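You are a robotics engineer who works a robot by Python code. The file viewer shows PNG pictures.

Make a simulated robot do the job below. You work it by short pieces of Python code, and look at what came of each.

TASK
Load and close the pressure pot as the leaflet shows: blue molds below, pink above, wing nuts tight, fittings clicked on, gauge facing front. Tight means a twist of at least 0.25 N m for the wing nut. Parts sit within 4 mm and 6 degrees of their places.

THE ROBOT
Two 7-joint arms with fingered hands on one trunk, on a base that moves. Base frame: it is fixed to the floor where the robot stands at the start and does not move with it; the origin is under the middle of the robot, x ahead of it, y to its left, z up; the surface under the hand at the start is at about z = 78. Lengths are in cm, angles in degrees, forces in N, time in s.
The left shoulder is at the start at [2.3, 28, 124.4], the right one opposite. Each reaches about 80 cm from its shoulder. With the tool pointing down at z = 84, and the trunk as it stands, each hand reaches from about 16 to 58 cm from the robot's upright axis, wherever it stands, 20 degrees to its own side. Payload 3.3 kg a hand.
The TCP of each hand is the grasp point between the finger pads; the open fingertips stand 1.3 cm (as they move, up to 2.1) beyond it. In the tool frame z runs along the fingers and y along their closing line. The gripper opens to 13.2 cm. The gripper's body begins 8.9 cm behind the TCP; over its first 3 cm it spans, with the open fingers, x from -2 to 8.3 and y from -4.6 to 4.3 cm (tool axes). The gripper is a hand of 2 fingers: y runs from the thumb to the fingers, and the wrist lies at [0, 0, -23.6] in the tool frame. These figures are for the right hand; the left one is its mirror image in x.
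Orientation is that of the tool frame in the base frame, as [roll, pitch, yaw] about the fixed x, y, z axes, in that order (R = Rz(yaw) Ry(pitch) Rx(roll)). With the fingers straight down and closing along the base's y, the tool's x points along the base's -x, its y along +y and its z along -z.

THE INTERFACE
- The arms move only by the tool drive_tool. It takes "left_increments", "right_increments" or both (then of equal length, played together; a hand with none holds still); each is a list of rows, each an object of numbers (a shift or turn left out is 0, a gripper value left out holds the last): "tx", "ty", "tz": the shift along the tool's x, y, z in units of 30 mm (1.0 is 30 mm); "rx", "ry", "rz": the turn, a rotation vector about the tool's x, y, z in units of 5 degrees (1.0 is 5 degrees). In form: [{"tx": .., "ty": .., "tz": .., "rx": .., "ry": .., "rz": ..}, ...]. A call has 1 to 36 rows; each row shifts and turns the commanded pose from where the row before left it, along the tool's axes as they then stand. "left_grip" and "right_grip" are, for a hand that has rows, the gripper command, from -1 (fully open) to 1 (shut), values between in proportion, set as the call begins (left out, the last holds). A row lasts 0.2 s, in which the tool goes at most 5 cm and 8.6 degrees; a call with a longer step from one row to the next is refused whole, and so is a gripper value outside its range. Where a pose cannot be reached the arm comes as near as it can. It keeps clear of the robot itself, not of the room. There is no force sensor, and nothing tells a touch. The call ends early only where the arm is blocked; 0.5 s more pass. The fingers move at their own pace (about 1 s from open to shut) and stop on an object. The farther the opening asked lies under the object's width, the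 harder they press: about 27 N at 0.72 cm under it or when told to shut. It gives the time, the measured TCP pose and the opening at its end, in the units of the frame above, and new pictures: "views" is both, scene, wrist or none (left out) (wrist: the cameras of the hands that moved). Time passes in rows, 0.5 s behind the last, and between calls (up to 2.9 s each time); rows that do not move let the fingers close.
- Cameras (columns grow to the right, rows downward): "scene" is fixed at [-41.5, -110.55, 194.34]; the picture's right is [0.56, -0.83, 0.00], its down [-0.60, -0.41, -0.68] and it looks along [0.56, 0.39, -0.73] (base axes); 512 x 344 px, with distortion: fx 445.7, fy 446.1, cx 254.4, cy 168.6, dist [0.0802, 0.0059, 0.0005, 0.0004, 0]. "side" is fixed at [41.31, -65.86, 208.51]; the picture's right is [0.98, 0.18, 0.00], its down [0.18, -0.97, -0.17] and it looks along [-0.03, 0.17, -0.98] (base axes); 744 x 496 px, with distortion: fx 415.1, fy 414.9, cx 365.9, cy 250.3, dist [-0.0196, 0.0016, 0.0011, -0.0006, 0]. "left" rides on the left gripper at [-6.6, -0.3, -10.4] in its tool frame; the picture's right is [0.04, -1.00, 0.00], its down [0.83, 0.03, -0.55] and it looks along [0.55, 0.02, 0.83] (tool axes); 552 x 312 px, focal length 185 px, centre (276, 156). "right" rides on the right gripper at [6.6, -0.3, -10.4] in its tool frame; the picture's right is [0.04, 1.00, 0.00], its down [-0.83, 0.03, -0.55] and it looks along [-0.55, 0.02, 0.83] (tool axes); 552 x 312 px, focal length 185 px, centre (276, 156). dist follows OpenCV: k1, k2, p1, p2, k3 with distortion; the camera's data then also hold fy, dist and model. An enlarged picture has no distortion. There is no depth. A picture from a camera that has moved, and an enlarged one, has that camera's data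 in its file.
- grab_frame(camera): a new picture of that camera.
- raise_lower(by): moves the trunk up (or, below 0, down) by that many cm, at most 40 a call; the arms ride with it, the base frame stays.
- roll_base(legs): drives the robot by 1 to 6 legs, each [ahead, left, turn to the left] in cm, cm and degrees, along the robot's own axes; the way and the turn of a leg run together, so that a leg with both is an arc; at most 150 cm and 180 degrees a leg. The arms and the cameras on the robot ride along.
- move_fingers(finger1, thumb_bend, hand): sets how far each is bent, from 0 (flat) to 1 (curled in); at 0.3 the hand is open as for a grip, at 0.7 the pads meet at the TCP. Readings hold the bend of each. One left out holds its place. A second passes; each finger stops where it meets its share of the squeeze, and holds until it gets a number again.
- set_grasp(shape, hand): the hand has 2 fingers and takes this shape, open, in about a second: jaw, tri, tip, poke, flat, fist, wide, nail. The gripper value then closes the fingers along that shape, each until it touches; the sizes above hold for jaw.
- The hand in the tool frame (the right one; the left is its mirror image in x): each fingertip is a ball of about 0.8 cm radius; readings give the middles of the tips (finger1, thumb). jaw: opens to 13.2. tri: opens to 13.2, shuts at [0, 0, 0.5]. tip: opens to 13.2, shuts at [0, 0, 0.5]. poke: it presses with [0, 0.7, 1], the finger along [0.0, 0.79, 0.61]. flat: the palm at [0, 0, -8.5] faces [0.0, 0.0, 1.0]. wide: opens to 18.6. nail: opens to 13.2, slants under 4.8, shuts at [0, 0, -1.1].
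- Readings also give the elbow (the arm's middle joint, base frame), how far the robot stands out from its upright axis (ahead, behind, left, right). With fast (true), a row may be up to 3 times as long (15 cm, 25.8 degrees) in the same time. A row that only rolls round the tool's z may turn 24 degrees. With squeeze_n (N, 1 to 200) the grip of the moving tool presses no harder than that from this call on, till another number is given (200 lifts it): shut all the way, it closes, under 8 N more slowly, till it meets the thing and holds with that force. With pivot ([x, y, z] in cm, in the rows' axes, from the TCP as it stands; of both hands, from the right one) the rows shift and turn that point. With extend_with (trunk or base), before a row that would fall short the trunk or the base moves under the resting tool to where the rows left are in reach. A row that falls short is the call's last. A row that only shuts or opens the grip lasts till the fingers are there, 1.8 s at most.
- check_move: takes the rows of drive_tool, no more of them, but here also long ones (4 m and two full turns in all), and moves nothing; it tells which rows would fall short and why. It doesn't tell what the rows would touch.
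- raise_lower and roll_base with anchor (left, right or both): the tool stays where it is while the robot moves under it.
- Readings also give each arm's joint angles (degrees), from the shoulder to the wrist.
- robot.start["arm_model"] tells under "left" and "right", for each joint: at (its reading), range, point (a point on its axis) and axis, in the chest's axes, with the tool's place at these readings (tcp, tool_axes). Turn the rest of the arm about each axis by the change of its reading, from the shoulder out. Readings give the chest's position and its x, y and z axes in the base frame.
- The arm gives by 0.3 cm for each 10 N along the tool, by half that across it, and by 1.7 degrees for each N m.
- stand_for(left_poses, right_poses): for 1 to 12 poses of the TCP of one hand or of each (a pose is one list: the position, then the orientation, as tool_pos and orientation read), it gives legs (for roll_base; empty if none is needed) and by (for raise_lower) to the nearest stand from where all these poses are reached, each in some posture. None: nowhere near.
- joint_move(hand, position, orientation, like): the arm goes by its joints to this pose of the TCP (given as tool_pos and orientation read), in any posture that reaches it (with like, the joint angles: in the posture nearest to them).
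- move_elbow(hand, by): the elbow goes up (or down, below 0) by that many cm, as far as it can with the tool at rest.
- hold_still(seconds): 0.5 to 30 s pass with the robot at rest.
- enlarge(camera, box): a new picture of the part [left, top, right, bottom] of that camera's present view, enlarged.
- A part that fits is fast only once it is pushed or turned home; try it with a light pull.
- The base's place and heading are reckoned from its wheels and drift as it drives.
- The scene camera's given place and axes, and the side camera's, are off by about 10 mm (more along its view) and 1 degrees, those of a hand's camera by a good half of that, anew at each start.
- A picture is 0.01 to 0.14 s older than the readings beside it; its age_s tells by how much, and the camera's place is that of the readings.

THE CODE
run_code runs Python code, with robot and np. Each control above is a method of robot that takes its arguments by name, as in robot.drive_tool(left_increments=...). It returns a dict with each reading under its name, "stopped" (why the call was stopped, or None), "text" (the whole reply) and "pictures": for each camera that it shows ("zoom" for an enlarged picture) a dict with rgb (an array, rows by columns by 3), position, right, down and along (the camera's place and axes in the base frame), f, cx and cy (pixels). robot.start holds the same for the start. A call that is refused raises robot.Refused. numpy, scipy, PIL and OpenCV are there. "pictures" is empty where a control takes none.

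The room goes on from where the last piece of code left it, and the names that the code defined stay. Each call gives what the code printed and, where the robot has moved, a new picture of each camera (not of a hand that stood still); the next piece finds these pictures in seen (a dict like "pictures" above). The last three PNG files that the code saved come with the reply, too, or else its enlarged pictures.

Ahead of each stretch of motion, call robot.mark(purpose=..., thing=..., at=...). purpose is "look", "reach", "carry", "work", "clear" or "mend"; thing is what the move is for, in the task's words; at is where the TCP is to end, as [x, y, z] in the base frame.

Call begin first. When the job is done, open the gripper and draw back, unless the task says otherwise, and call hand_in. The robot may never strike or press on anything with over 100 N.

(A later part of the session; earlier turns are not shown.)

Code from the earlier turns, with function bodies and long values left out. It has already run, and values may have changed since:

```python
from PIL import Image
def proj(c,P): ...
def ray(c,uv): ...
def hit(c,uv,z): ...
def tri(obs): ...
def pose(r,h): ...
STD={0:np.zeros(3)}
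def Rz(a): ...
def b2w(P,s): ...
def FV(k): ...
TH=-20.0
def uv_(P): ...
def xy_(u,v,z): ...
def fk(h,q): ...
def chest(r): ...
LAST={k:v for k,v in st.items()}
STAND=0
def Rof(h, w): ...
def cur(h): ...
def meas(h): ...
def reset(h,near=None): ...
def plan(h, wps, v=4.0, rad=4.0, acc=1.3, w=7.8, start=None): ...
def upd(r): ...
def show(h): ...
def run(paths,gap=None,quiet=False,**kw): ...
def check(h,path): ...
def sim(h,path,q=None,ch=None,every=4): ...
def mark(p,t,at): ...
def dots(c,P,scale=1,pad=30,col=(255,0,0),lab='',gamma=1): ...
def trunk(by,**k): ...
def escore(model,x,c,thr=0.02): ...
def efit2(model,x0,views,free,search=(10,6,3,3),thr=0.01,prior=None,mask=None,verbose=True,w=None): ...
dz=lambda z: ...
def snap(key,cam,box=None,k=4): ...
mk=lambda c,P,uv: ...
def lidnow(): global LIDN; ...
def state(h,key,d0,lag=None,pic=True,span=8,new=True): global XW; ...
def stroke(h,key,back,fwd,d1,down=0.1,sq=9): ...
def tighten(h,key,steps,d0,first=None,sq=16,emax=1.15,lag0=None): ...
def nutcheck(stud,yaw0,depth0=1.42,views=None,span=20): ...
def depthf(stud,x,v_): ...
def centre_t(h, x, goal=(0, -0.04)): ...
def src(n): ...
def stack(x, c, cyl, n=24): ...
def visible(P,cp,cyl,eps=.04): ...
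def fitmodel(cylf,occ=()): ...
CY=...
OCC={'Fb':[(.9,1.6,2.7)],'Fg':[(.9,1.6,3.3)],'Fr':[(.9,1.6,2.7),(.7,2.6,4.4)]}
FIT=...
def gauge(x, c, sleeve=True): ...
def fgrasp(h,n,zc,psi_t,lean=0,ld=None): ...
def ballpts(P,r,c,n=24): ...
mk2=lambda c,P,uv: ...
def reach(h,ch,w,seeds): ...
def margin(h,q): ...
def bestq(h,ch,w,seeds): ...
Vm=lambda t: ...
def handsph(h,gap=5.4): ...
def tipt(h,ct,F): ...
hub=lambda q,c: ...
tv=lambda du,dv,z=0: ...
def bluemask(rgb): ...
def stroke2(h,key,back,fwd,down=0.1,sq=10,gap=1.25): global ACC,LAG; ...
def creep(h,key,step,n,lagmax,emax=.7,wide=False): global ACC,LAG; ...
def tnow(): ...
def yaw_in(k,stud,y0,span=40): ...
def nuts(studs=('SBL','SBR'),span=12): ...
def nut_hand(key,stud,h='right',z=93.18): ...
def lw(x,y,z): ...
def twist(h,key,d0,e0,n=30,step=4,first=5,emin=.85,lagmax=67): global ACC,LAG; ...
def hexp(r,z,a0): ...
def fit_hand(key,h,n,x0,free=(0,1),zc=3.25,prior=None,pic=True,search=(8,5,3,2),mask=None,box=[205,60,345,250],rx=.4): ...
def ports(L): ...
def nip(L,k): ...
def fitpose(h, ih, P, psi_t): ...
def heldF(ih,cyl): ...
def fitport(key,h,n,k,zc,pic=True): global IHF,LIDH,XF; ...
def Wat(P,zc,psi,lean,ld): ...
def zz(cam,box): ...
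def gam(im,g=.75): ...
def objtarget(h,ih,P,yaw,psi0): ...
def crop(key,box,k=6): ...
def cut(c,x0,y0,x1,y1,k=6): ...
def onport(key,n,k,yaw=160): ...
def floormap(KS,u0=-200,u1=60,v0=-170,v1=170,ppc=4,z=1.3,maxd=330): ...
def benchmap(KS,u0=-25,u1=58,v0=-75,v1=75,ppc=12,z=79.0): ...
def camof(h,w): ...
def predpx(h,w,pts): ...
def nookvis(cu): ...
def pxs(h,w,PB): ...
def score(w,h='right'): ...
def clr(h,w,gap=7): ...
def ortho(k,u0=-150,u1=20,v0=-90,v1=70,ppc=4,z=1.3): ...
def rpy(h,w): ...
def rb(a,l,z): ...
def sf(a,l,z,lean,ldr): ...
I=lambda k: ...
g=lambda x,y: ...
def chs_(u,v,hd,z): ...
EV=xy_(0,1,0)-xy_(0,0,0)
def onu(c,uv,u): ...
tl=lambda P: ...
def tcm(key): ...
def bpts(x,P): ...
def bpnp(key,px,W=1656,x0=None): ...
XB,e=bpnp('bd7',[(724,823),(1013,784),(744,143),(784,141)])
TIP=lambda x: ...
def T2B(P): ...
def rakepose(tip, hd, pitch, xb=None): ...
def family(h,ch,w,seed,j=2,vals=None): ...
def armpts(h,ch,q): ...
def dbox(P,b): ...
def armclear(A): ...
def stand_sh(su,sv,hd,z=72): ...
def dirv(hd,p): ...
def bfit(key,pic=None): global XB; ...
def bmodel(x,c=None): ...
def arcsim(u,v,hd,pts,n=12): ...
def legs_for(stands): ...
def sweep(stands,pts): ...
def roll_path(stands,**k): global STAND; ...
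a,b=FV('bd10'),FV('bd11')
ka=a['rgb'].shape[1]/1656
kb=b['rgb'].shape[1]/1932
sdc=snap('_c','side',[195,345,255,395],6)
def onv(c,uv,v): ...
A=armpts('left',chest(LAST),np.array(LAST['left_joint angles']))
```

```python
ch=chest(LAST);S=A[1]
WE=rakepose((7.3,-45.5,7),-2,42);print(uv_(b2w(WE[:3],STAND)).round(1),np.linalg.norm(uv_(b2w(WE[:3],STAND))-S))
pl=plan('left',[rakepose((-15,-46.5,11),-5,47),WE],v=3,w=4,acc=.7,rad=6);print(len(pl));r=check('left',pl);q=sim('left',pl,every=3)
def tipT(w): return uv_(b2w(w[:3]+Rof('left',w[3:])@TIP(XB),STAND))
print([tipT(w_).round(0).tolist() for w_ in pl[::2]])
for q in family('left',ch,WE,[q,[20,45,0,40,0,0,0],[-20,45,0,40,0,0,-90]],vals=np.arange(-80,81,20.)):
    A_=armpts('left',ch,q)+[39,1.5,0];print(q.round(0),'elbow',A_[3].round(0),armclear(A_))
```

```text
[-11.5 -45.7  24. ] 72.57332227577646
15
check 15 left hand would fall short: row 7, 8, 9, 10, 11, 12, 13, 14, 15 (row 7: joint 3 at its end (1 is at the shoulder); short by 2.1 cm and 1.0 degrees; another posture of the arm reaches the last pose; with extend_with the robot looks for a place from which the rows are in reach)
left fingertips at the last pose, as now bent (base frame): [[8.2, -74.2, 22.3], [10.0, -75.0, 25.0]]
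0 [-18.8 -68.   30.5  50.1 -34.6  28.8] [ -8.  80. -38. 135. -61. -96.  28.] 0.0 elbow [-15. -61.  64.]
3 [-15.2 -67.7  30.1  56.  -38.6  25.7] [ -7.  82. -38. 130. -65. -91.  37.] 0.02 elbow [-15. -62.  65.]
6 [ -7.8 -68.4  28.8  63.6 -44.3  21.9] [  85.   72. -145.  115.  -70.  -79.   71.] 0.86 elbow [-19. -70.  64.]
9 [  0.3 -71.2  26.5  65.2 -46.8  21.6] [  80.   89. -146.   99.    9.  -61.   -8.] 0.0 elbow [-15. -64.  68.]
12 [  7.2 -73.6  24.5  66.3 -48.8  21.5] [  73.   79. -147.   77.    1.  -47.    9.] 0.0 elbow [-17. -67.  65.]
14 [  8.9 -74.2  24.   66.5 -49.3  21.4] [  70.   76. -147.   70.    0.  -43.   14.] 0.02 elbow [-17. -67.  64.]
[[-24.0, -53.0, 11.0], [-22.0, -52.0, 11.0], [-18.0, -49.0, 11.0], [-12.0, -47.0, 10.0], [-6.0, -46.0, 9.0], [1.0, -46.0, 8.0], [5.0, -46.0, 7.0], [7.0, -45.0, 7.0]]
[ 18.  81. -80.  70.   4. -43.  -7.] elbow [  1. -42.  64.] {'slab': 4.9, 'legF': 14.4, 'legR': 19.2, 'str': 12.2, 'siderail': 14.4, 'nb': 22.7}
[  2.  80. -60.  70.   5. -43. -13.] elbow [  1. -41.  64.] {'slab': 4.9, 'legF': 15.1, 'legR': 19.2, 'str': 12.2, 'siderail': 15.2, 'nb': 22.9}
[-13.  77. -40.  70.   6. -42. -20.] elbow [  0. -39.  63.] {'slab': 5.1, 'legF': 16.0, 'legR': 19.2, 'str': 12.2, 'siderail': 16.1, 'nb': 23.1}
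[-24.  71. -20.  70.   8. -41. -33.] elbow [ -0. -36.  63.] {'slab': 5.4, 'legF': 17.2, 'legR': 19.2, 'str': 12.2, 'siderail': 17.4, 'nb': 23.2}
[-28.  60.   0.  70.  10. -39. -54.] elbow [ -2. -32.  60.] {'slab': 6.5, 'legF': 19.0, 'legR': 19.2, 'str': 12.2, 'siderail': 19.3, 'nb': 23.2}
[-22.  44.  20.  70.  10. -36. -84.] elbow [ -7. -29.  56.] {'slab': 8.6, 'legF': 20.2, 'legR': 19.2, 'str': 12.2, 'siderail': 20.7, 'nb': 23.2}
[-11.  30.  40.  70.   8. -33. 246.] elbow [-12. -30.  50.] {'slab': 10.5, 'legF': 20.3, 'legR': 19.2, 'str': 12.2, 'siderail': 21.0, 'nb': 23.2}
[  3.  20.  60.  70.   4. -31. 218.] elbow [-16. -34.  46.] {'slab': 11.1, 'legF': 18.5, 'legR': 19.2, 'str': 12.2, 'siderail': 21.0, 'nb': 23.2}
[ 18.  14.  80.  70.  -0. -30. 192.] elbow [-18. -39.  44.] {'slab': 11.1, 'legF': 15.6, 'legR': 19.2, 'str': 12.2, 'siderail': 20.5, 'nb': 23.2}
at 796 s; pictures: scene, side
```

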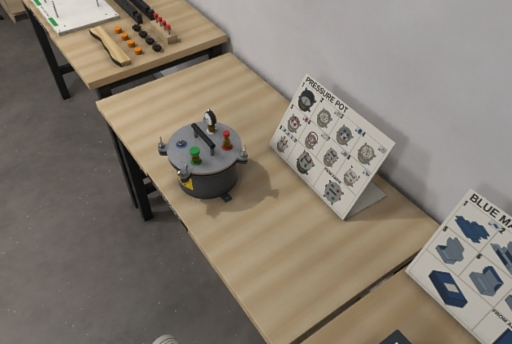

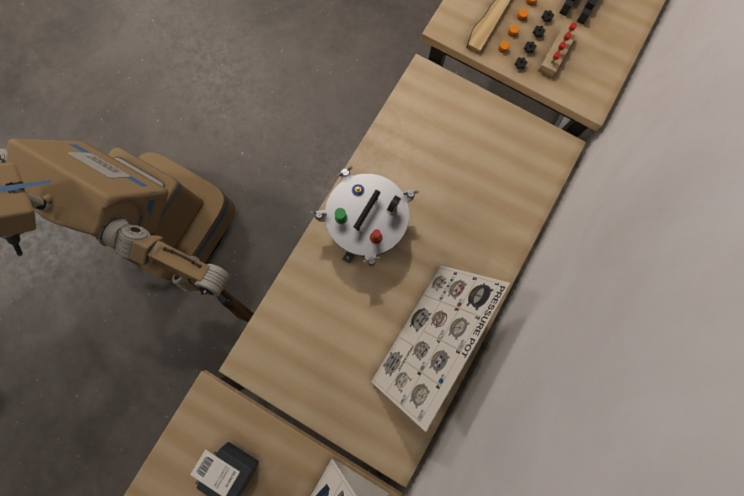

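```python
q0=np.array(LAST['left_joint angles'],float)
print('family now')
for q in family('left',ch,cur('left'),[q0],vals=np.arange(-60,41,12.)): print(q.round(0),armpts('left',ch,q)[3].round(0))
def jsim(q0,q1,n=9,ch=None):
    ch=ch or chest(LAST)
    for t in np.linspace(0,1,n):
        q=q0+t*(q1-q0);p,R,P,_=fk('left',q);Rb=ch[1]@R;A_=armpts('left',ch,q);tp_=uv_(b2w(ch[0]+ch[1]@p+Rb@TIP(XB),STAND))
        print(round(t,2),'tip',tp_.round(0),'tcp',A_[7].round(0),'x tilt',round(np.degrees(np.arcsin(Rb[2,0]))),'pitch',round(np.degrees(np.arcsin(-Rb[2,2]))),min(armclear(A_).values()))
for q1 in family('left',ch,WE,[[-22,44,20,70,10,-36,-84]],vals=[10,25]): print(q1.round(0));jsim(q0,q1)
```

```text
family now
[ 11.  82. -60. 135. -55. -97.  26.] [-38. -44.  65.]
[  1.  81. -48. 135. -58. -97.  26.] [-38. -43.  64.]
[ -9.  79. -36. 135. -62. -97.  27.] [-38. -42.  64.]
[-18.  75. -24. 135. -67. -97.  27.] [-39. -40.  63.]
[-24.  69. -12. 135. -77. -97.  28.] [-40. -37.  62.]
[-26.  53.  10.  70.  10. -38. -68.]
0.0 tip [-25. -54.  11.] tcp [-40. -49.  31.] x tilt 0 pitch 45 23.6
0.12 tip [-22. -50.   8.] tcp [-38. -49.  28.] x tilt -4 pitch 46 24.5
0.25 tip [-21. -48.   4.] tcp [-37. -49.  25.] x tilt -6 pitch 47 25.1
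0.38 tip [-20. -47.   1.] tcp [-35. -49.  22.] x tilt -6 pitch 49 23.1
0.5 tip [-18. -47.  -1.] tcp [-32. -50.  20.] x tilt -5 pitch 51 20.2
0.62 tip [-14. -48.  -2.] tcp [-28. -51.  19.] x tilt -3 pitch 51 16.4
0.75 tip [ -8. -49.  -1.] tcp [-23. -50.  19.] x tilt 0 pitch 49 12.0
0.88 tip [ -1. -48.   2.] tcp [-17. -49.  21.] x tilt 1 pitch 44 8.8
1.0 tip [  7. -46.   7.] tcp [-12. -46.  24.] x tilt 0 pitch 36 10.7
[-20.  41.  25.  70.  10. -35. -91.]
0.0 tip [-25. -54.  11.] tcp [-40. -49.  31.] x tilt 0 pitch 45 23.6
0.12 tip [-23. -52.   7.] tcp [-39. -50.  27.] x tilt -3 pitch 47 24.9
0.25 tip [-23. -51.   3.] tcp [-38. -51.  24.] x tilt -5 pitch 49 25.7
0.38 tip [-23. -52.  -0.] tcp [-36. -53.  22.] x tilt -4 pitch 52 23.8
0.5 tip [-21. -54.  -2.] tcp [-34. -55.  20.] x tilt -2 pitch 55 20.8
0.62 tip [-17. -56.  -3.] tcp [-29. -56.  19.] x tilt 1 pitch 54 16.4
0.75 tip [-10. -56.  -2.] tcp [-24. -55.  20.] x tilt 4 pitch 51 10.9
0.88 tip [ -1. -53.   2.] tcp [-17. -52.  21.] x tilt 4 pitch 45 6.3
1.0 tip [  7. -45.   7.] tcp [-12. -46.  24.] x tilt 0 pitch 36 10.7
at 796 s; pictures: none, as the robot has not moved
```

```python
for nm,wps in [('low',[((-21,-44,8),0,40),((-8,-42,7),2,36),((7,-43,7),1,42)]),('back',[((-21,-40,9),6,42),((-8,-33,7),12,38),((5,-28,7),13,42)]),('part',[((-21,-46,8),-4,42),((-8,-44,7),0,34)])]:
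    pl=plan('left',[rakepose(*a) for a in wps],v=3,w=4,acc=.7,rad=6);print(nm,len(pl));r=check('left',pl);q=sim('left',pl,every=4)
```

```text
low 20
check 20 every row is in reach
left fingertips at the last pose, as now bent (base frame): [[8.5, -72.8, 22.3], [10.2, -73.4, 25.0]]
0 [-19.1 -67.9  30.3  50.  -34.7  28.9] [ -8.  79. -37. 135. -60. -97.  26.] 0.02 elbow [-15. -61.  64.]
4 [-18.6 -66.   27.8  57.9 -42.   25.3] [ -10.   70.  -36.  128.  -49. -102.   16.] 0.0 elbow [-15. -58.  60.]
8 [-15.7 -64.3  24.1  68.3 -52.3  20.6] [  -4.   60.  -40.  112.  -49. -104.   21.] 0.0 elbow [-17. -56.  56.]
12 [ -4.6 -67.2  22.4  70.3 -55.3  19.8] [  48.   69. -109.   93.  -44.  -78.   44.] 0.0 elbow [-19. -66.  59.]
16 [  5.8 -71.3  23.6  69.7 -51.7  19.1] [  70.   76. -145.   80.   -7.  -53.   20.] 0.01 elbow [-18. -67.  63.]
19 [  9.1 -72.7  24.   69.5 -50.4  18.8] [  70.   76. -147.   71.   -3.  -44.   18.] 0.01 elbow [-17. -67.  64.]
back 21
check 21 every row is in reach
left fingertips at the last pose, as now bent (base frame): [[11.0, -62.0, 22.3], [12.9, -62.3, 25.0]]
0 [-19.1 -67.9  30.4  50.  -34.6  28.8] [ -8.  79. -37. 135. -60. -97.  26.] 0.02 elbow [-15. -61.  64.]
4 [-18.2 -65.7  28.8  58.9 -40.8  23.6] [-14.  75. -34. 131. -41. -98.  13.] 0.0 elbow [-15. -59.  63.]
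8 [-16.8 -62.9  26.7  70.7 -49.1  16.6] [ -16.   65.  -31.  124.  -32. -103.    7.] 0.0 elbow [-16. -56.  60.]
12 [ -6.9 -61.7  23.7  78.8 -55.5  10.9] [ -8.  71. -45. 104. -32. -87.  21.] 0.0 elbow [-15. -59.  61.]
16 [  5.1 -61.7  23.5  81.1 -54.8   8.6] [  4.  80. -72.  86.  -9. -61.  16.] 0.0 elbow [-15. -61.  64.]
20 [ 11.7 -61.8  24.   81.5 -53.2   8. ] [  2.  80. -75.  72.  -3. -44.  14.] 0.01 elbow [-15. -61.  64.]
part 13
check 13 every row is in reach
left fingertips at the last pose, as now bent (base frame): [[-7.6, -67.5, 19.4], [-6.3, -68.0, 22.4]]
0 [-19.1 -67.9  30.3  50.  -34.7  28.9] [ -8.  79. -37. 135. -60. -97.  26.] 0.01 elbow [-15. -61.  64.]
4 [-18.4 -66.   27.5  57.7 -42.   25.8] [  -8.   69.  -37.  127.  -53. -102.   20.] 0.0 elbow [-16. -58.  60.]
8 [-12.7 -65.9  23.2  66.4 -52.8  22.9] [  7.  63. -51. 104. -62. -99.  36.] 0.0 elbow [-18. -59.  56.]
12 [ -7.3 -67.4  21.3  68.5 -57.5  22.6] [ 36.  62. -91.  88. -61. -86.  52.] 0.0 elbow [-20. -65.  55.]
at 796 s; pictures: scene, side
```

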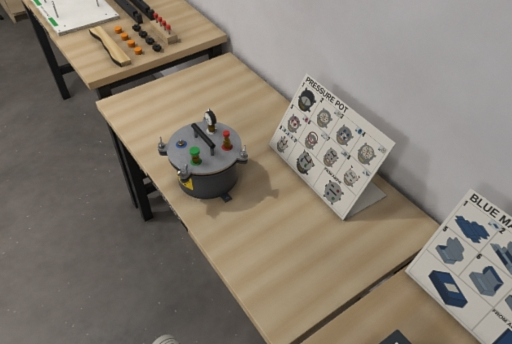

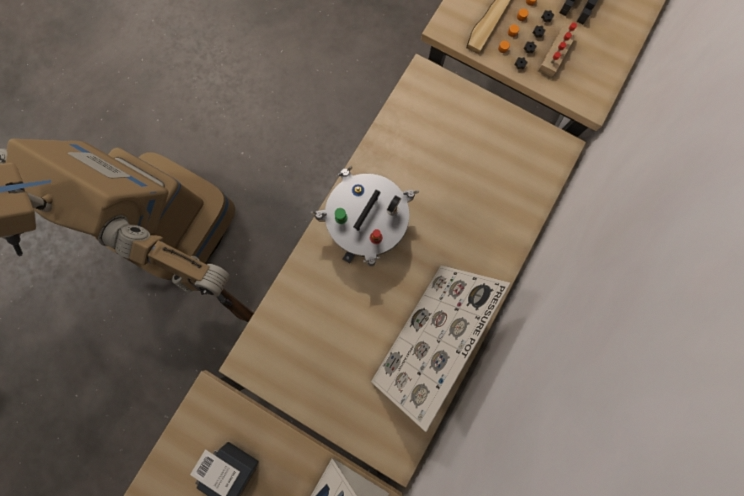

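```python
W1=rakepose((-16,-38,8),8,40)
pl=plan('left',[W1],v=3,w=4,acc=.7);r=check('left',pl);q=sim('left',pl,every=0);print(q.round(0))
assert 'every row' in r['text']
mark('mend','blue fitting',W1)
run({'left':pl},squeeze_n=22)
for q in family('left',chest(LAST),cur('left'),[np.array(LAST['left_joint angles'])],vals=np.arange(-60,61,15.)): print(q.round(0),armpts('left',ch,q)[3].round(0))
```

```text
check 13 every row is in reach
left fingertips at the last pose, as now bent (base frame): [[-12.4, -62.3, 22.6], [-10.7, -62.8, 25.4]]
[-13.  64. -32. 112. -39. -97.  17.]
left t 799.2 meas [-11.91 -62.52  24.32  76.39 -54.19  12.87] err [-0.05 -0.24 -0.06 -0.12  0.04 -0.15] gap 1.74 q [-14.1, 64.7, -31.4, 112.0, -36.9, -96.1, 15.2] elb [-16.01, -55.96, 59.14]
[  0.  71. -60. 113.  -2. -96.  -3.] [-40. -40.  60.]
[ -8.  69. -45. 113. -19. -96.   6.] [-40. -39.  60.]
[-14.  63. -30. 111. -42. -97.  18.] [-41. -37.  58.]
[ -15.   52.  -15.  108.  -75. -101.   35.] [-44. -34.  55.]
at 799 s; pictures: scene, left, side
```

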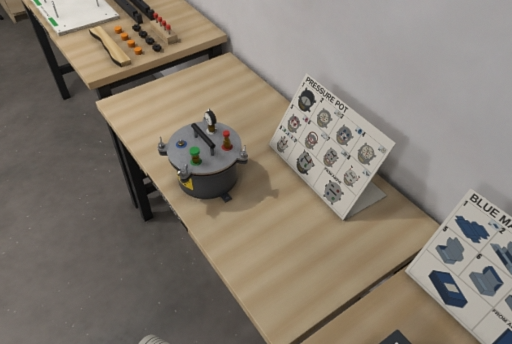

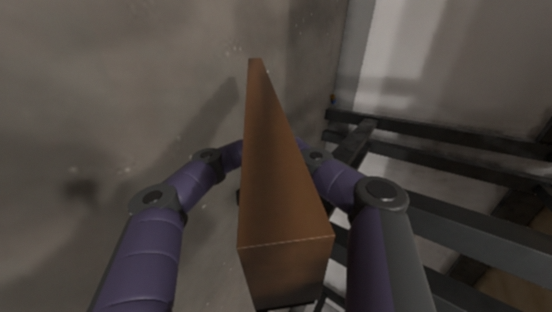

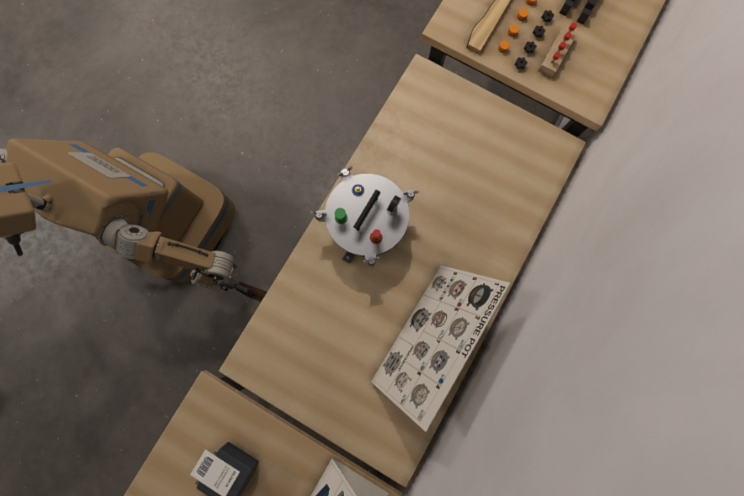

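```python
snap('bd13','left',None,3.5);bfit('bd13')
W2=rakepose((6,-30,7),11,42)
pl=plan('left',[rakepose((-6,-33,7),11,39),W2],v=3,w=4,acc=.7,rad=6);r=check('left',pl);q=sim('left',pl,every=0);print(q.round(0))
assert 'every row' in r['text']
mark('mend','blue fitting',W2)
run({'left':pl},squeeze_n=22)
for q in family('left',chest(LAST),cur('left'),[np.array(LAST['left_joint angles']),[-22,44,20,70,10,-36,-84]],vals=np.arange(-140,81,20.)): print(q.round(0),armpts('left',ch,q)[3].round(0))
print(LAST['chest position'])
```

```text
efit n [85] med 0.24 inl 0.97
board [-2.53 -0.77 -7.31 -6.78 -1.02 -0.25] tip [-1.2  3.1 25.2]
check 12 every row is in reach
left fingertips at the last pose, as now bent (base frame): [[11.4, -63.5, 22.3], [13.2, -63.8, 25.1]]
[  9.  80. -82.  70.  -3. -44.  14.]
left t 801.9 meas [ 12.   -63.57  23.92  79.94 -54.02   9.22] err [-0.   -0.23 -0.13 -0.05 -0.07 -0.31] gap 1.74 q [4.4, 79.6, -75.6, 70.1, -3.2, -44.1, 11.9] elb [-15.18, -61.29, 63.57]
[  55.   76. -140.   71.   -7.  -44.   33.] [-39. -46.  62.]
[  40.   79. -120.   71.   -6.  -44.   25.] [-39. -44.  63.]
[  24.   80. -100.   71.   -5.  -45.   19.] [-38. -43.  63.]
[  8.  80. -80.  71.  -3. -45.  13.] [-38. -42.  64.]
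[ -8.  79. -60.  71.  -2. -45.   7.] [-38. -41.  64.]
[-23.  76. -40.  71.  -0. -45.  -1.] [-39. -39.  64.]
[-34.  70. -20.  71.   2. -45. -14.] [-39. -36.  64.]
[-38.  59.   0.  71.   7. -44. -37.] [-42. -32.  62.]
[-32.  42.  20.  71.  11. -40. -69.] [-46. -28.  58.]
[ -20.   27.   40.   71.   12.  -36. -102.] [-52. -27.  52.]
[  -6.   17.   60.   71.   10.  -32. -130.] [-56. -31.  48.]
[   8.   13.   80.   71.    6.  -30. -156.] [-58. -36.  45.]
[-68.04, -42.43, 71.93]
at 802 s; pictures: scene, left, side, 5350_zoom.png, 5351_zoom.png, 5352_zoom.png
```

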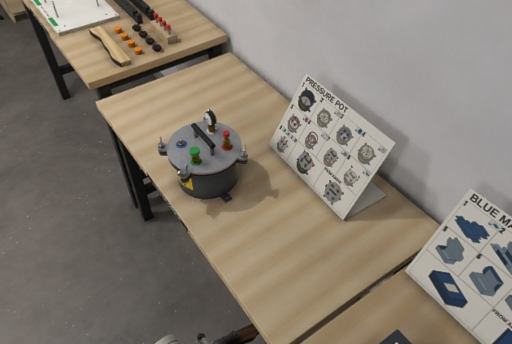

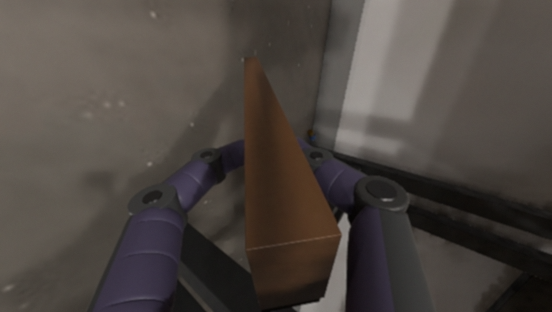

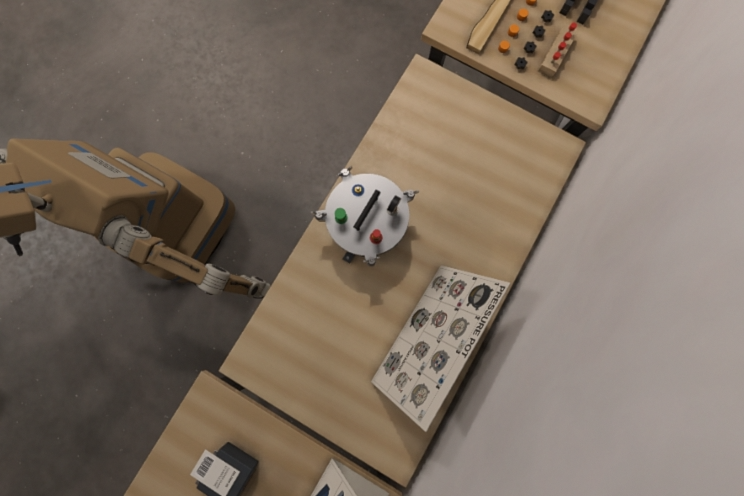

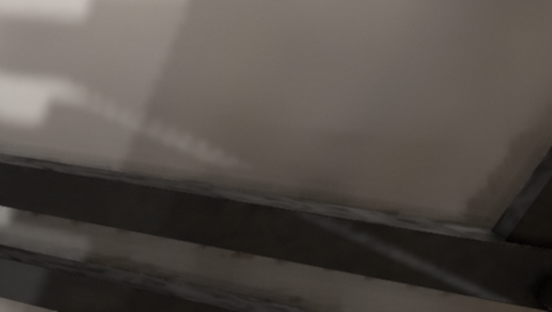

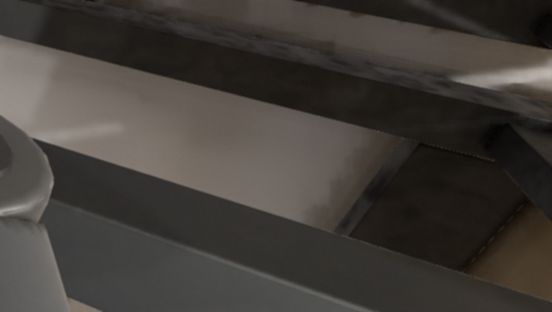

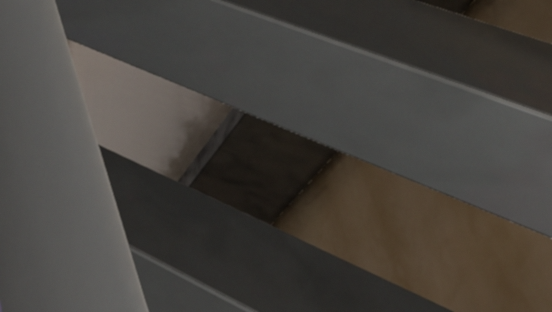

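```python
q0=np.array(LAST['left_joint angles'],float)
for q1 in family('left',chest(LAST),cur('left'),[[-22,44,20,70,10,-36,-84]],vals=[-15,0,35]): print(q1.round(0));jsim(q0,q1,5)
snap('bd14','left',None,3.5);bfit('bd14')
c=snap('fbf2','left',[285,105,345,165],6);gam(I('fbf2'),.5).resize((1080,1080),Image.BICUBIC).save('a.png')
```

```text
[-36.  68. -15.  71.   3. -45. -19.]
0.0 tip [  6. -30.   7.] tcp [-12. -34.  24.] x tilt 0 pitch 35 21.6
0.25 tip [  4. -31.   4.] tcp [-14. -35.  22.] x tilt 0 pitch 37 21.1
0.5 tip [  3. -31.   3.] tcp [-14. -35.  21.] x tilt 0 pitch 38 20.9
0.75 tip [  4. -31.   4.] tcp [-14. -35.  22.] x tilt 0 pitch 38 21.1
1.0 tip [  6. -30.   7.] tcp [-12. -34.  24.] x tilt 0 pitch 35 21.6
[-38.  59.   0.  71.   7. -44. -37.]
0.0 tip [  6. -30.   7.] tcp [-12. -34.  24.] x tilt 0 pitch 35 21.6
0.25 tip [  2. -33.   2.] tcp [-15. -36.  20.] x tilt 0 pitch 40 20.1
0.5 tip [ -0. -34.  -0.] tcp [-17. -37.  19.] x tilt 0 pitch 41 19.5
0.75 tip [  1. -33.   1.] tcp [-16. -37.  20.] x tilt 1 pitch 40 19.9
1.0 tip [  6. -30.   7.] tcp [-12. -34.  24.] x tilt 0 pitch 35 21.6
[-24.  31.  35.  71.  12. -37. -94.]
0.0 tip [  6. -30.   7.] tcp [-12. -34.  24.] x tilt 0 pitch 35 21.6
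0.25 tip [ -6. -42.  -6.] tcp [-20. -43.  15.] x tilt 2 pitch 47 15.3
0.5 tip [ -9. -49.  -8.] tcp [-23. -49.  13.] x tilt 6 pitch 50 12.8
0.75 tip [ -3. -47.  -3.] tcp [-19. -47.  17.] x tilt 7 pitch 45 11.5
1.0 tip [  6. -30.   7.] tcp [-12. -34.  24.] x tilt 0 pitch 35 21.6
efit n [84] med 0.25 inl 0.93
board [-2.49 -0.96 -7.32 -8.3  -1.42 -0.22] tip [-1.3  3.8 25.1]
at 802 s; pictures: a.png
```

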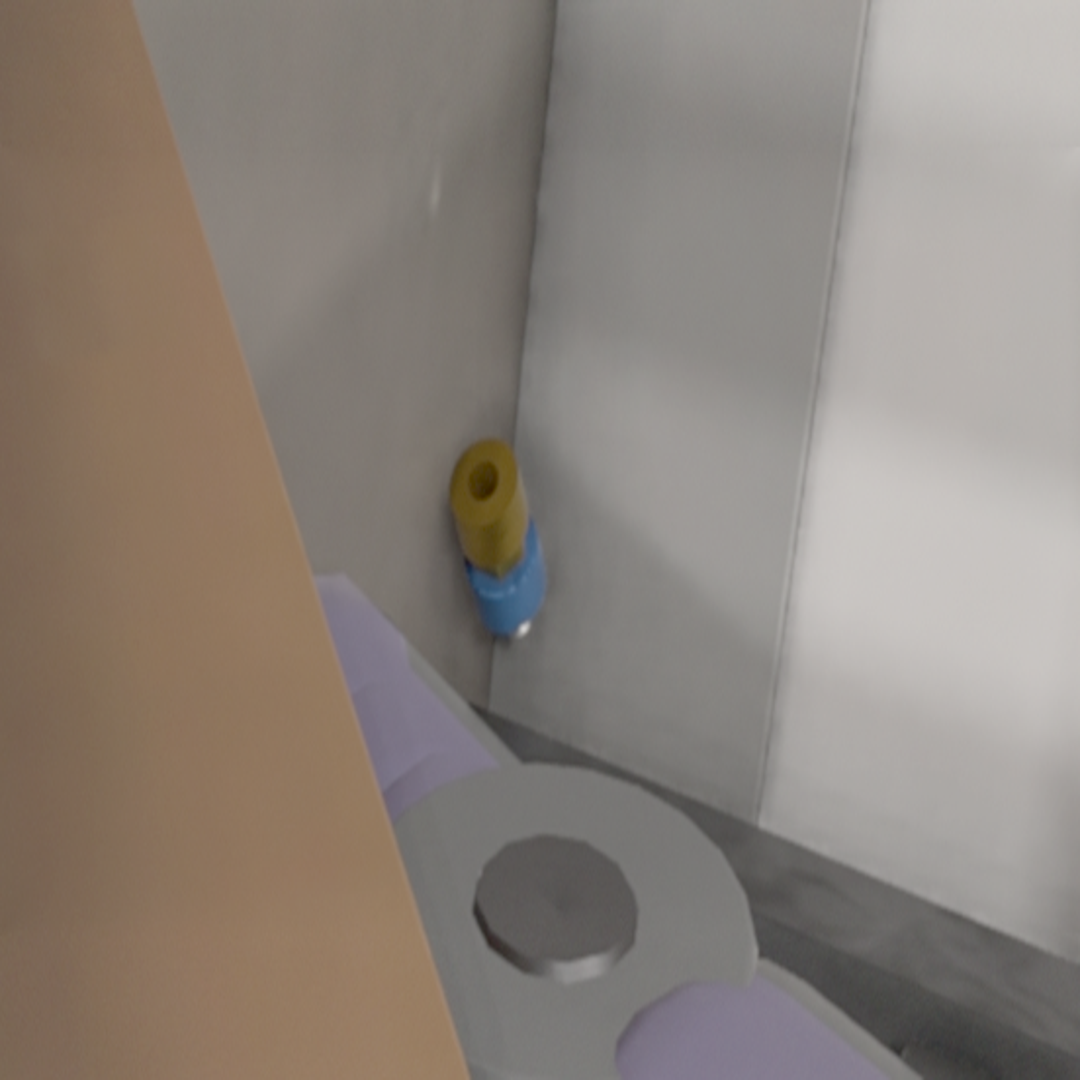

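```python
p,R=pose(LAST,'left')
mark('mend','blue fitting',p)
r=robot.joint_move(hand='left',position=[float(a) for a in p+[0,0,.8]],orientation=[float(a) for a in LAST['left_orientation']],like=[-34,70,-20,71,2,-45,-14]);upd(r);print(r['stopped']);reset('left');show('left')
if LAST['left_joint angles'][2]>-40:
    r=robot.move_elbow(hand='left',by=-11);upd(r);print(r['stopped']);reset('left');show('left')
A=armpts('left',chest(LAST),np.array(LAST['left_joint angles']));print(A.round(1))
snap('bd15','left',None,3.5);bfit('bd15')
print(OCC['Fb'])
```

```text
None
left t 803.9 meas [ 12.04 -63.56  24.71  80.   -54.11   9.31] err [0. 0. 0. 0. 0. 0.] gap 1.74 q [-35.5, 72.1, -20.2, 71.5, 1.3, -44.6, -11.3] elb [-14.36, -55.76, 64.29]
None
left t 805.5 meas [ 11.9  -63.49  24.74  80.04 -54.03   9.13] err [0. 0. 0. 0. 0. 0.] gap 1.77 q [-23.5, 30.0, 37.9, 71.5, 10.8, -37.7, -95.9] elb [-21.38, -42.84, 53.46]
[[-73.1 -43.6  71.3]
 [-66.5 -43.6  71.2]
 [-62.2 -37.9  66.2]
 [-50.5 -26.8  53.4]
 [-36.6 -34.4  41.3]
 [-31.  -37.8  38.4]
 [-26.6 -37.   35.2]
 [-12.1 -34.3  24.7]]
efit n [84] med 0.25 inl 0.92
board [-2.54 -1.   -7.28 -8.86 -0.85 -0.13] tip [-1.1  4.  25.1]
[(0.9, 1.6, 2.7)]
at 806 s; pictures: scene, left, side, 5389_zoom.png, 5390_zoom.png, 5391_zoom.png
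```

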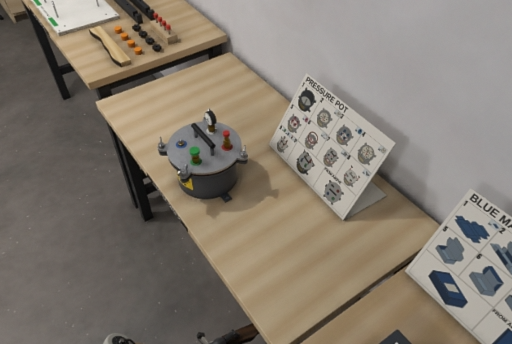

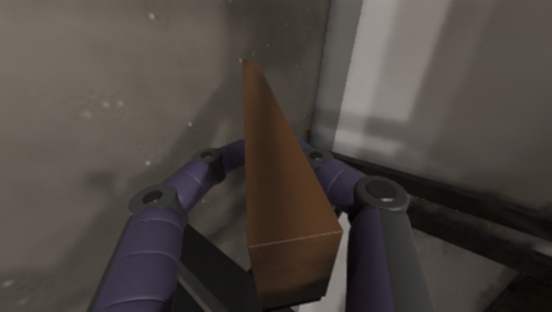

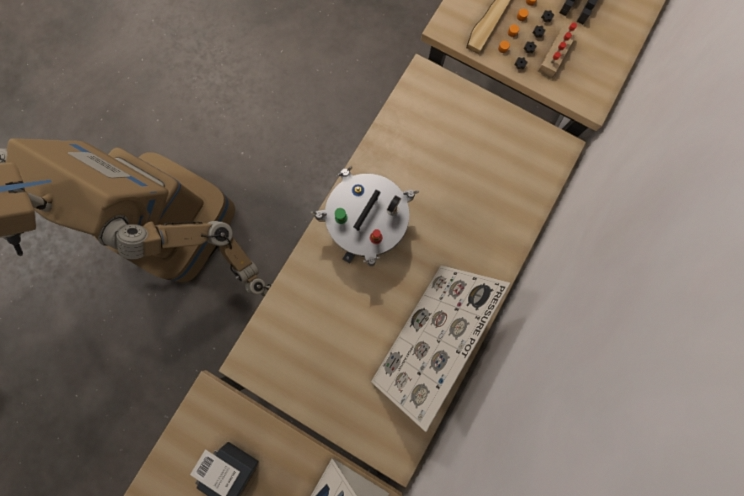

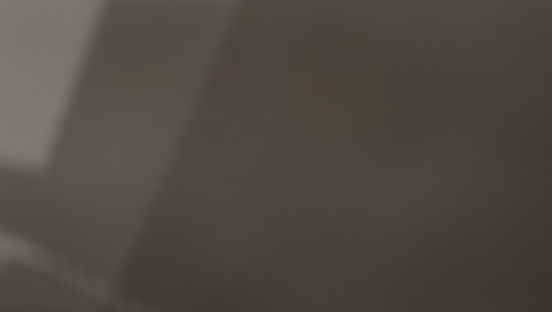

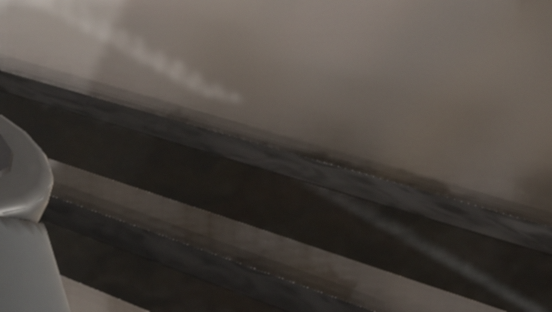

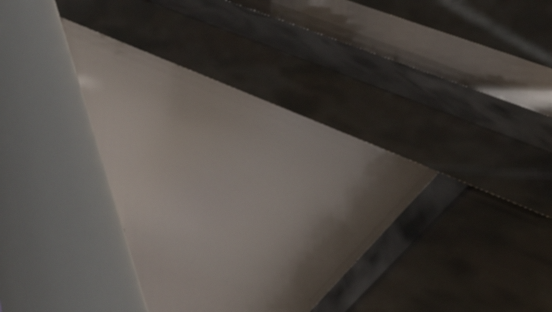

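```python
FBP=FIT['Fb'][6:].copy()
def lie(y,z0=0):   # y: table u,v of the middle (3 cm from the sleeve's end), table direction sleeve->barb
    a=np.radians(y[2]+TH);d=np.array([np.cos(a),np.sin(a),0]);P=xy_(y[0],y[1],z0+1.19)-3*d;return np.r_[P,0,87.8*np.cos(a),87.8*np.sin(a),FBP]
def liefit(key,y0,r=3,dy=40,pic=None,z0=0):
    c=FV(key);best=(-1,None);m=fitmodel(CY['Fb'],OCC['Fb']);mm=lambda y,c_=None:m(lie(y,z0),c)
    mm(y0)
    for step,rr,da,ra in[(.4,r,10,dy),(.1,.4,2.5,10)]:
        for i in np.arange(-rr,rr+.01,step):
            for j in np.arange(-rr,rr+.01,step):
                for a in np.arange(-ra,ra+.1,da):
                    y=np.array(y0,float)+[i,j,a];s=escore(mm,y,c)
                    if s>best[0]: best=(s,y)
        y0=best[1];m=fitmodel(CY['Fb'],OCC['Fb']);best=(-1,y0)
    y=efit2(mm,y0,[c],[0,1,2],search=(4,3,2),thr=.004);print(key,'fitting at',y.round(2))
    if pic: dots(c,mm(y)[0],700,pad=40,gamma=.55).save(pic)
    return y
c=FV('fbf2');k=c['rgb'].shape[1]/1080;print(c['rgb'].shape)
A_=uv_(hit(c,np.array((484,481))*k,1.19));B_=uv_(hit(c,np.array((523,630))*k,1.42));print(A_.round(1),B_.round(1),[uv_(hit(c,np.array(p)*k,0)).round(1) for p in[(557,10),(522,380),(490,700)]])
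y0=np.r_[(A_[:2]+B_[:2])/2,np.degrees(np.arctan2(*(B_-A_)[[1,0]]))]
YB=liefit('fbf2',y0,r=1.2,dy=10,pic='a.png')
```

```text
(360, 552, 3)
[ 48.2 -58.    1.2] [ 53.7 -65.9   1.4] [array([ 51.3, -41.8,   0. ]), array([ 53.2, -55.7,   0. ]), array([ 55., -70.,   0.])]
efit n [125] med 0.74 inl 0.66
fbf2 fitting at [ 51.76 -63.34 -49.16]
at 806 s; pictures: a.png
```

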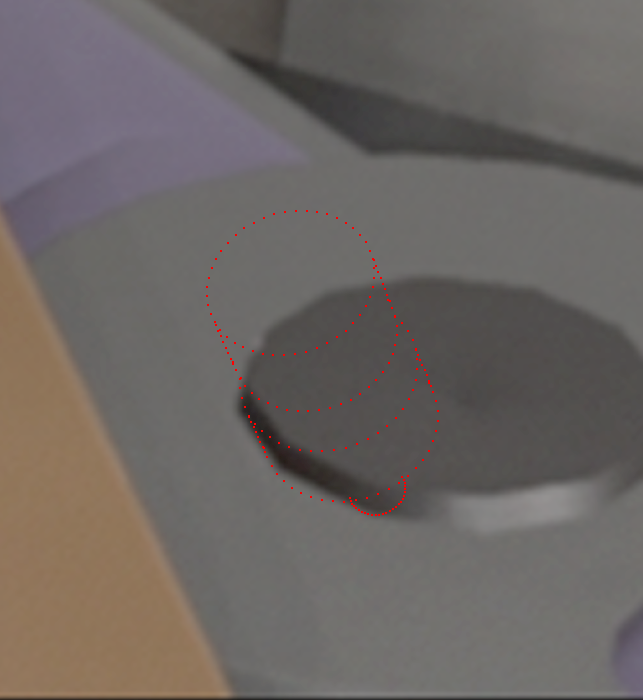

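```python
k=np.array([552/1080,360/1080])
A_=uv_(hit(c,np.array((484,481))*k,1.19));B_=uv_(hit(c,np.array((523,630))*k,1.42));print(A_.round(1),B_.round(1),[uv_(hit(c,np.array(p)*k,0)).round(1) for p in[(557,10),(522,380),(490,700)]])
y0=np.r_[(A_[:2]+B_[:2])/2,np.degrees(np.arctan2(*(B_-A_)[[1,0]]))]
YB=liefit('fbf2',y0,r=1.2,dy=10,pic='a.png')
c=FV('bd13');uv=proj(c,xy_(*YB[:2],1.2));gam(I('bd13').crop((int(uv[0]-150),int(uv[1]-120),int(uv[0]+150),int(uv[1]+120))),.55).resize((1200,960),Image.BICUBIC).save('b.png');print(uv)
```

```text
[ 46.1 -51.3   1.2] [ 50.3 -55.8   1.4] [array([ 51.3, -41.7,   0. ]), array([ 51.4, -50.2,   0. ]), array([ 51.2, -58.2,   0. ])]
efit n [168] med 0.48 inl 0.76
fbf2 fitting at [ 47.98 -53.49 -48.22]
[1163.7707781  348.9800069]
at 806 s; pictures: a.png, b.png
```

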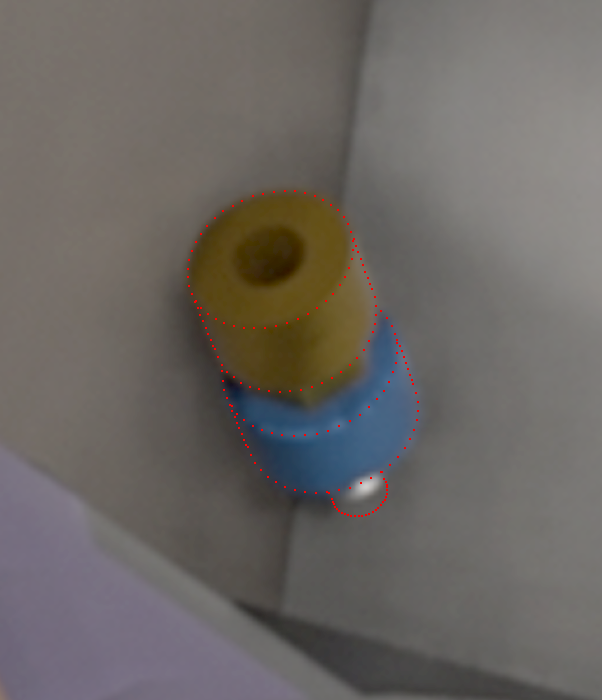

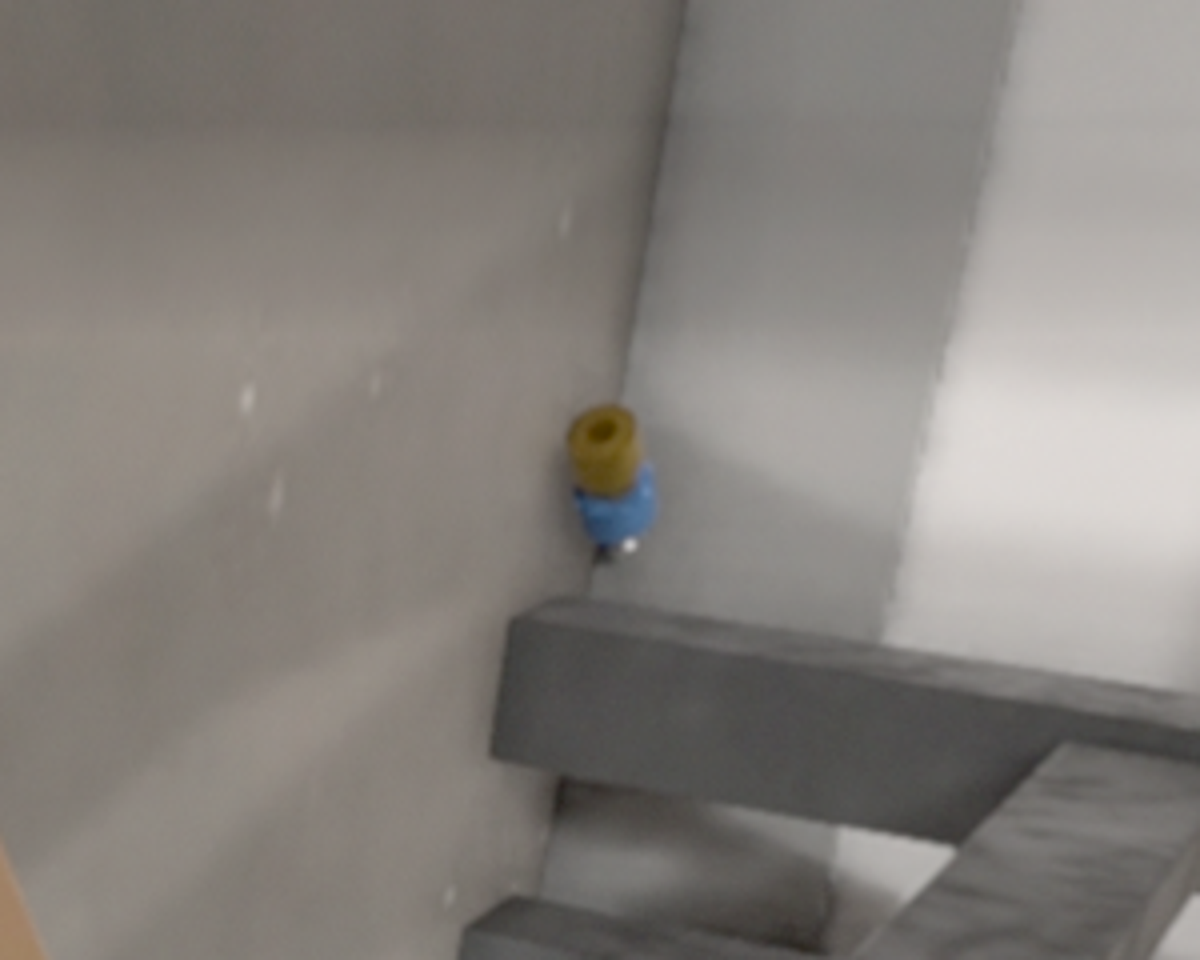

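```python
def base_for(su,sv,hd):
    A=armpts('left',chest(LAST),np.array(LAST['left_joint angles']));b=uv_(b2w(np.r_[LAST['robot x, y, heading'][:2],0],STAND));h=LAST['robot x, y, heading'][2]+STD[STAND][2]-TH
    o=Rz(hd-h)@(A[1]-b);return (su-o[0],sv-o[1],hd)
ST=[base_for(-27.5,-40,-106)];print(ST)
ch=chest(LAST);q=np.array(LAST['left_joint angles']);pp,RR,P_,_=fk('left',q);J=ch[0]+np.vstack([P_,pp])@ch[1].T;p,R=pose(LAST,'left')
o=sweep(ST,np.vstack([J,p+R@TIP(XB)]))
for a in o[::2]: print(a[-1].round(1),a[3].round(0),armclear(a[:8]))
mark('mend','blue fitting',T2B(o[-1,7]))
roll_path(ST)
snap('bd16','left',None,3.5);bfit('bd16');gam(I('bd16'),.6).save('a.png')
A=armpts('left',chest(LAST),np.array(LAST['left_joint angles']));print(A[[1,3,7]].round(1),tipT(meas('left')).round(1))
gam(zz('side',[215,230,335,330])).resize((1104,624)).save('b.png')
```

```text
[(np.float64(-51.93431891844841), np.float64(-22.37158924587651), -106)]
[  9.9 -31.5   7. ] [-46. -26.  53.] {'slab': 34.8, 'legF': 20.3, 'legR': 54.2, 'str': 20.5, 'siderail': 37.1, 'nb': 46.1}
[ 19.1 -34.5   7. ] [-36. -26.  53.] {'slab': 28.4, 'legF': 18.1, 'legR': 45.3, 'str': 18.9, 'siderail': 34.2, 'nb': 39.8}
[ 28.  -38.1   7. ] [-27. -26.  53.] {'slab': 21.8, 'legF': 16.5, 'legR': 36.3, 'str': 16.8, 'siderail': 32.7, 'nb': 33.8}
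[ 36.8 -42.2   7. ] [-17. -27.  53.] {'slab': 15.4, 'legF': 16.5, 'legR': 27.2, 'str': 13.9, 'siderail': 28.1, 'nb': 28.8}
[ 45.2 -46.8   7. ] [ -7. -28.  53.] {'slab': 9.4, 'legF': 20.2, 'legR': 18.2, 'str': 10.4, 'siderail': 22.4, 'nb': 25.3}
legs [[-16.88, 41.08, -15.88]]
None [-21.25, -37.95, -126.4] base at [-52.2 -21.9   0. ] heading -106.4
left t 808.2 meas [ 44.72 -88.25  24.81  63.9  -49.49  23.99] err [0. 0. 0. 0. 0. 0.] gap 1.75 q [-23.7, 30.0, 37.6, 71.8, 11.3, -37.8, -95.8] elb [18.23, -59.3, 53.55]
right t 808.2 meas [ -73.61  -50.44   37.55 -156.25   31.38   11.39] err [0. 0. 0. 0. 0. 0.] gap 7.02 q [128.8, 20.7, -141.1, 143.4, -83.9, -42.8, -22.5] elb [-73.5, -47.42, 75.67]
efit n [84] med 0.28 inl 0.85
board [-2.61 -1.   -7.26 -8.92 -0.34 -0.19] tip [-0.8  4.1 25.1]
[[-27.8 -40.1  71.3]
 [ -7.7 -28.4  53.5]
 [ 27.  -46.4  24.8]] [ 45.1 -47.6   7.1]
at 808 s; pictures: scene, right, left, side, a.png, b.png
```

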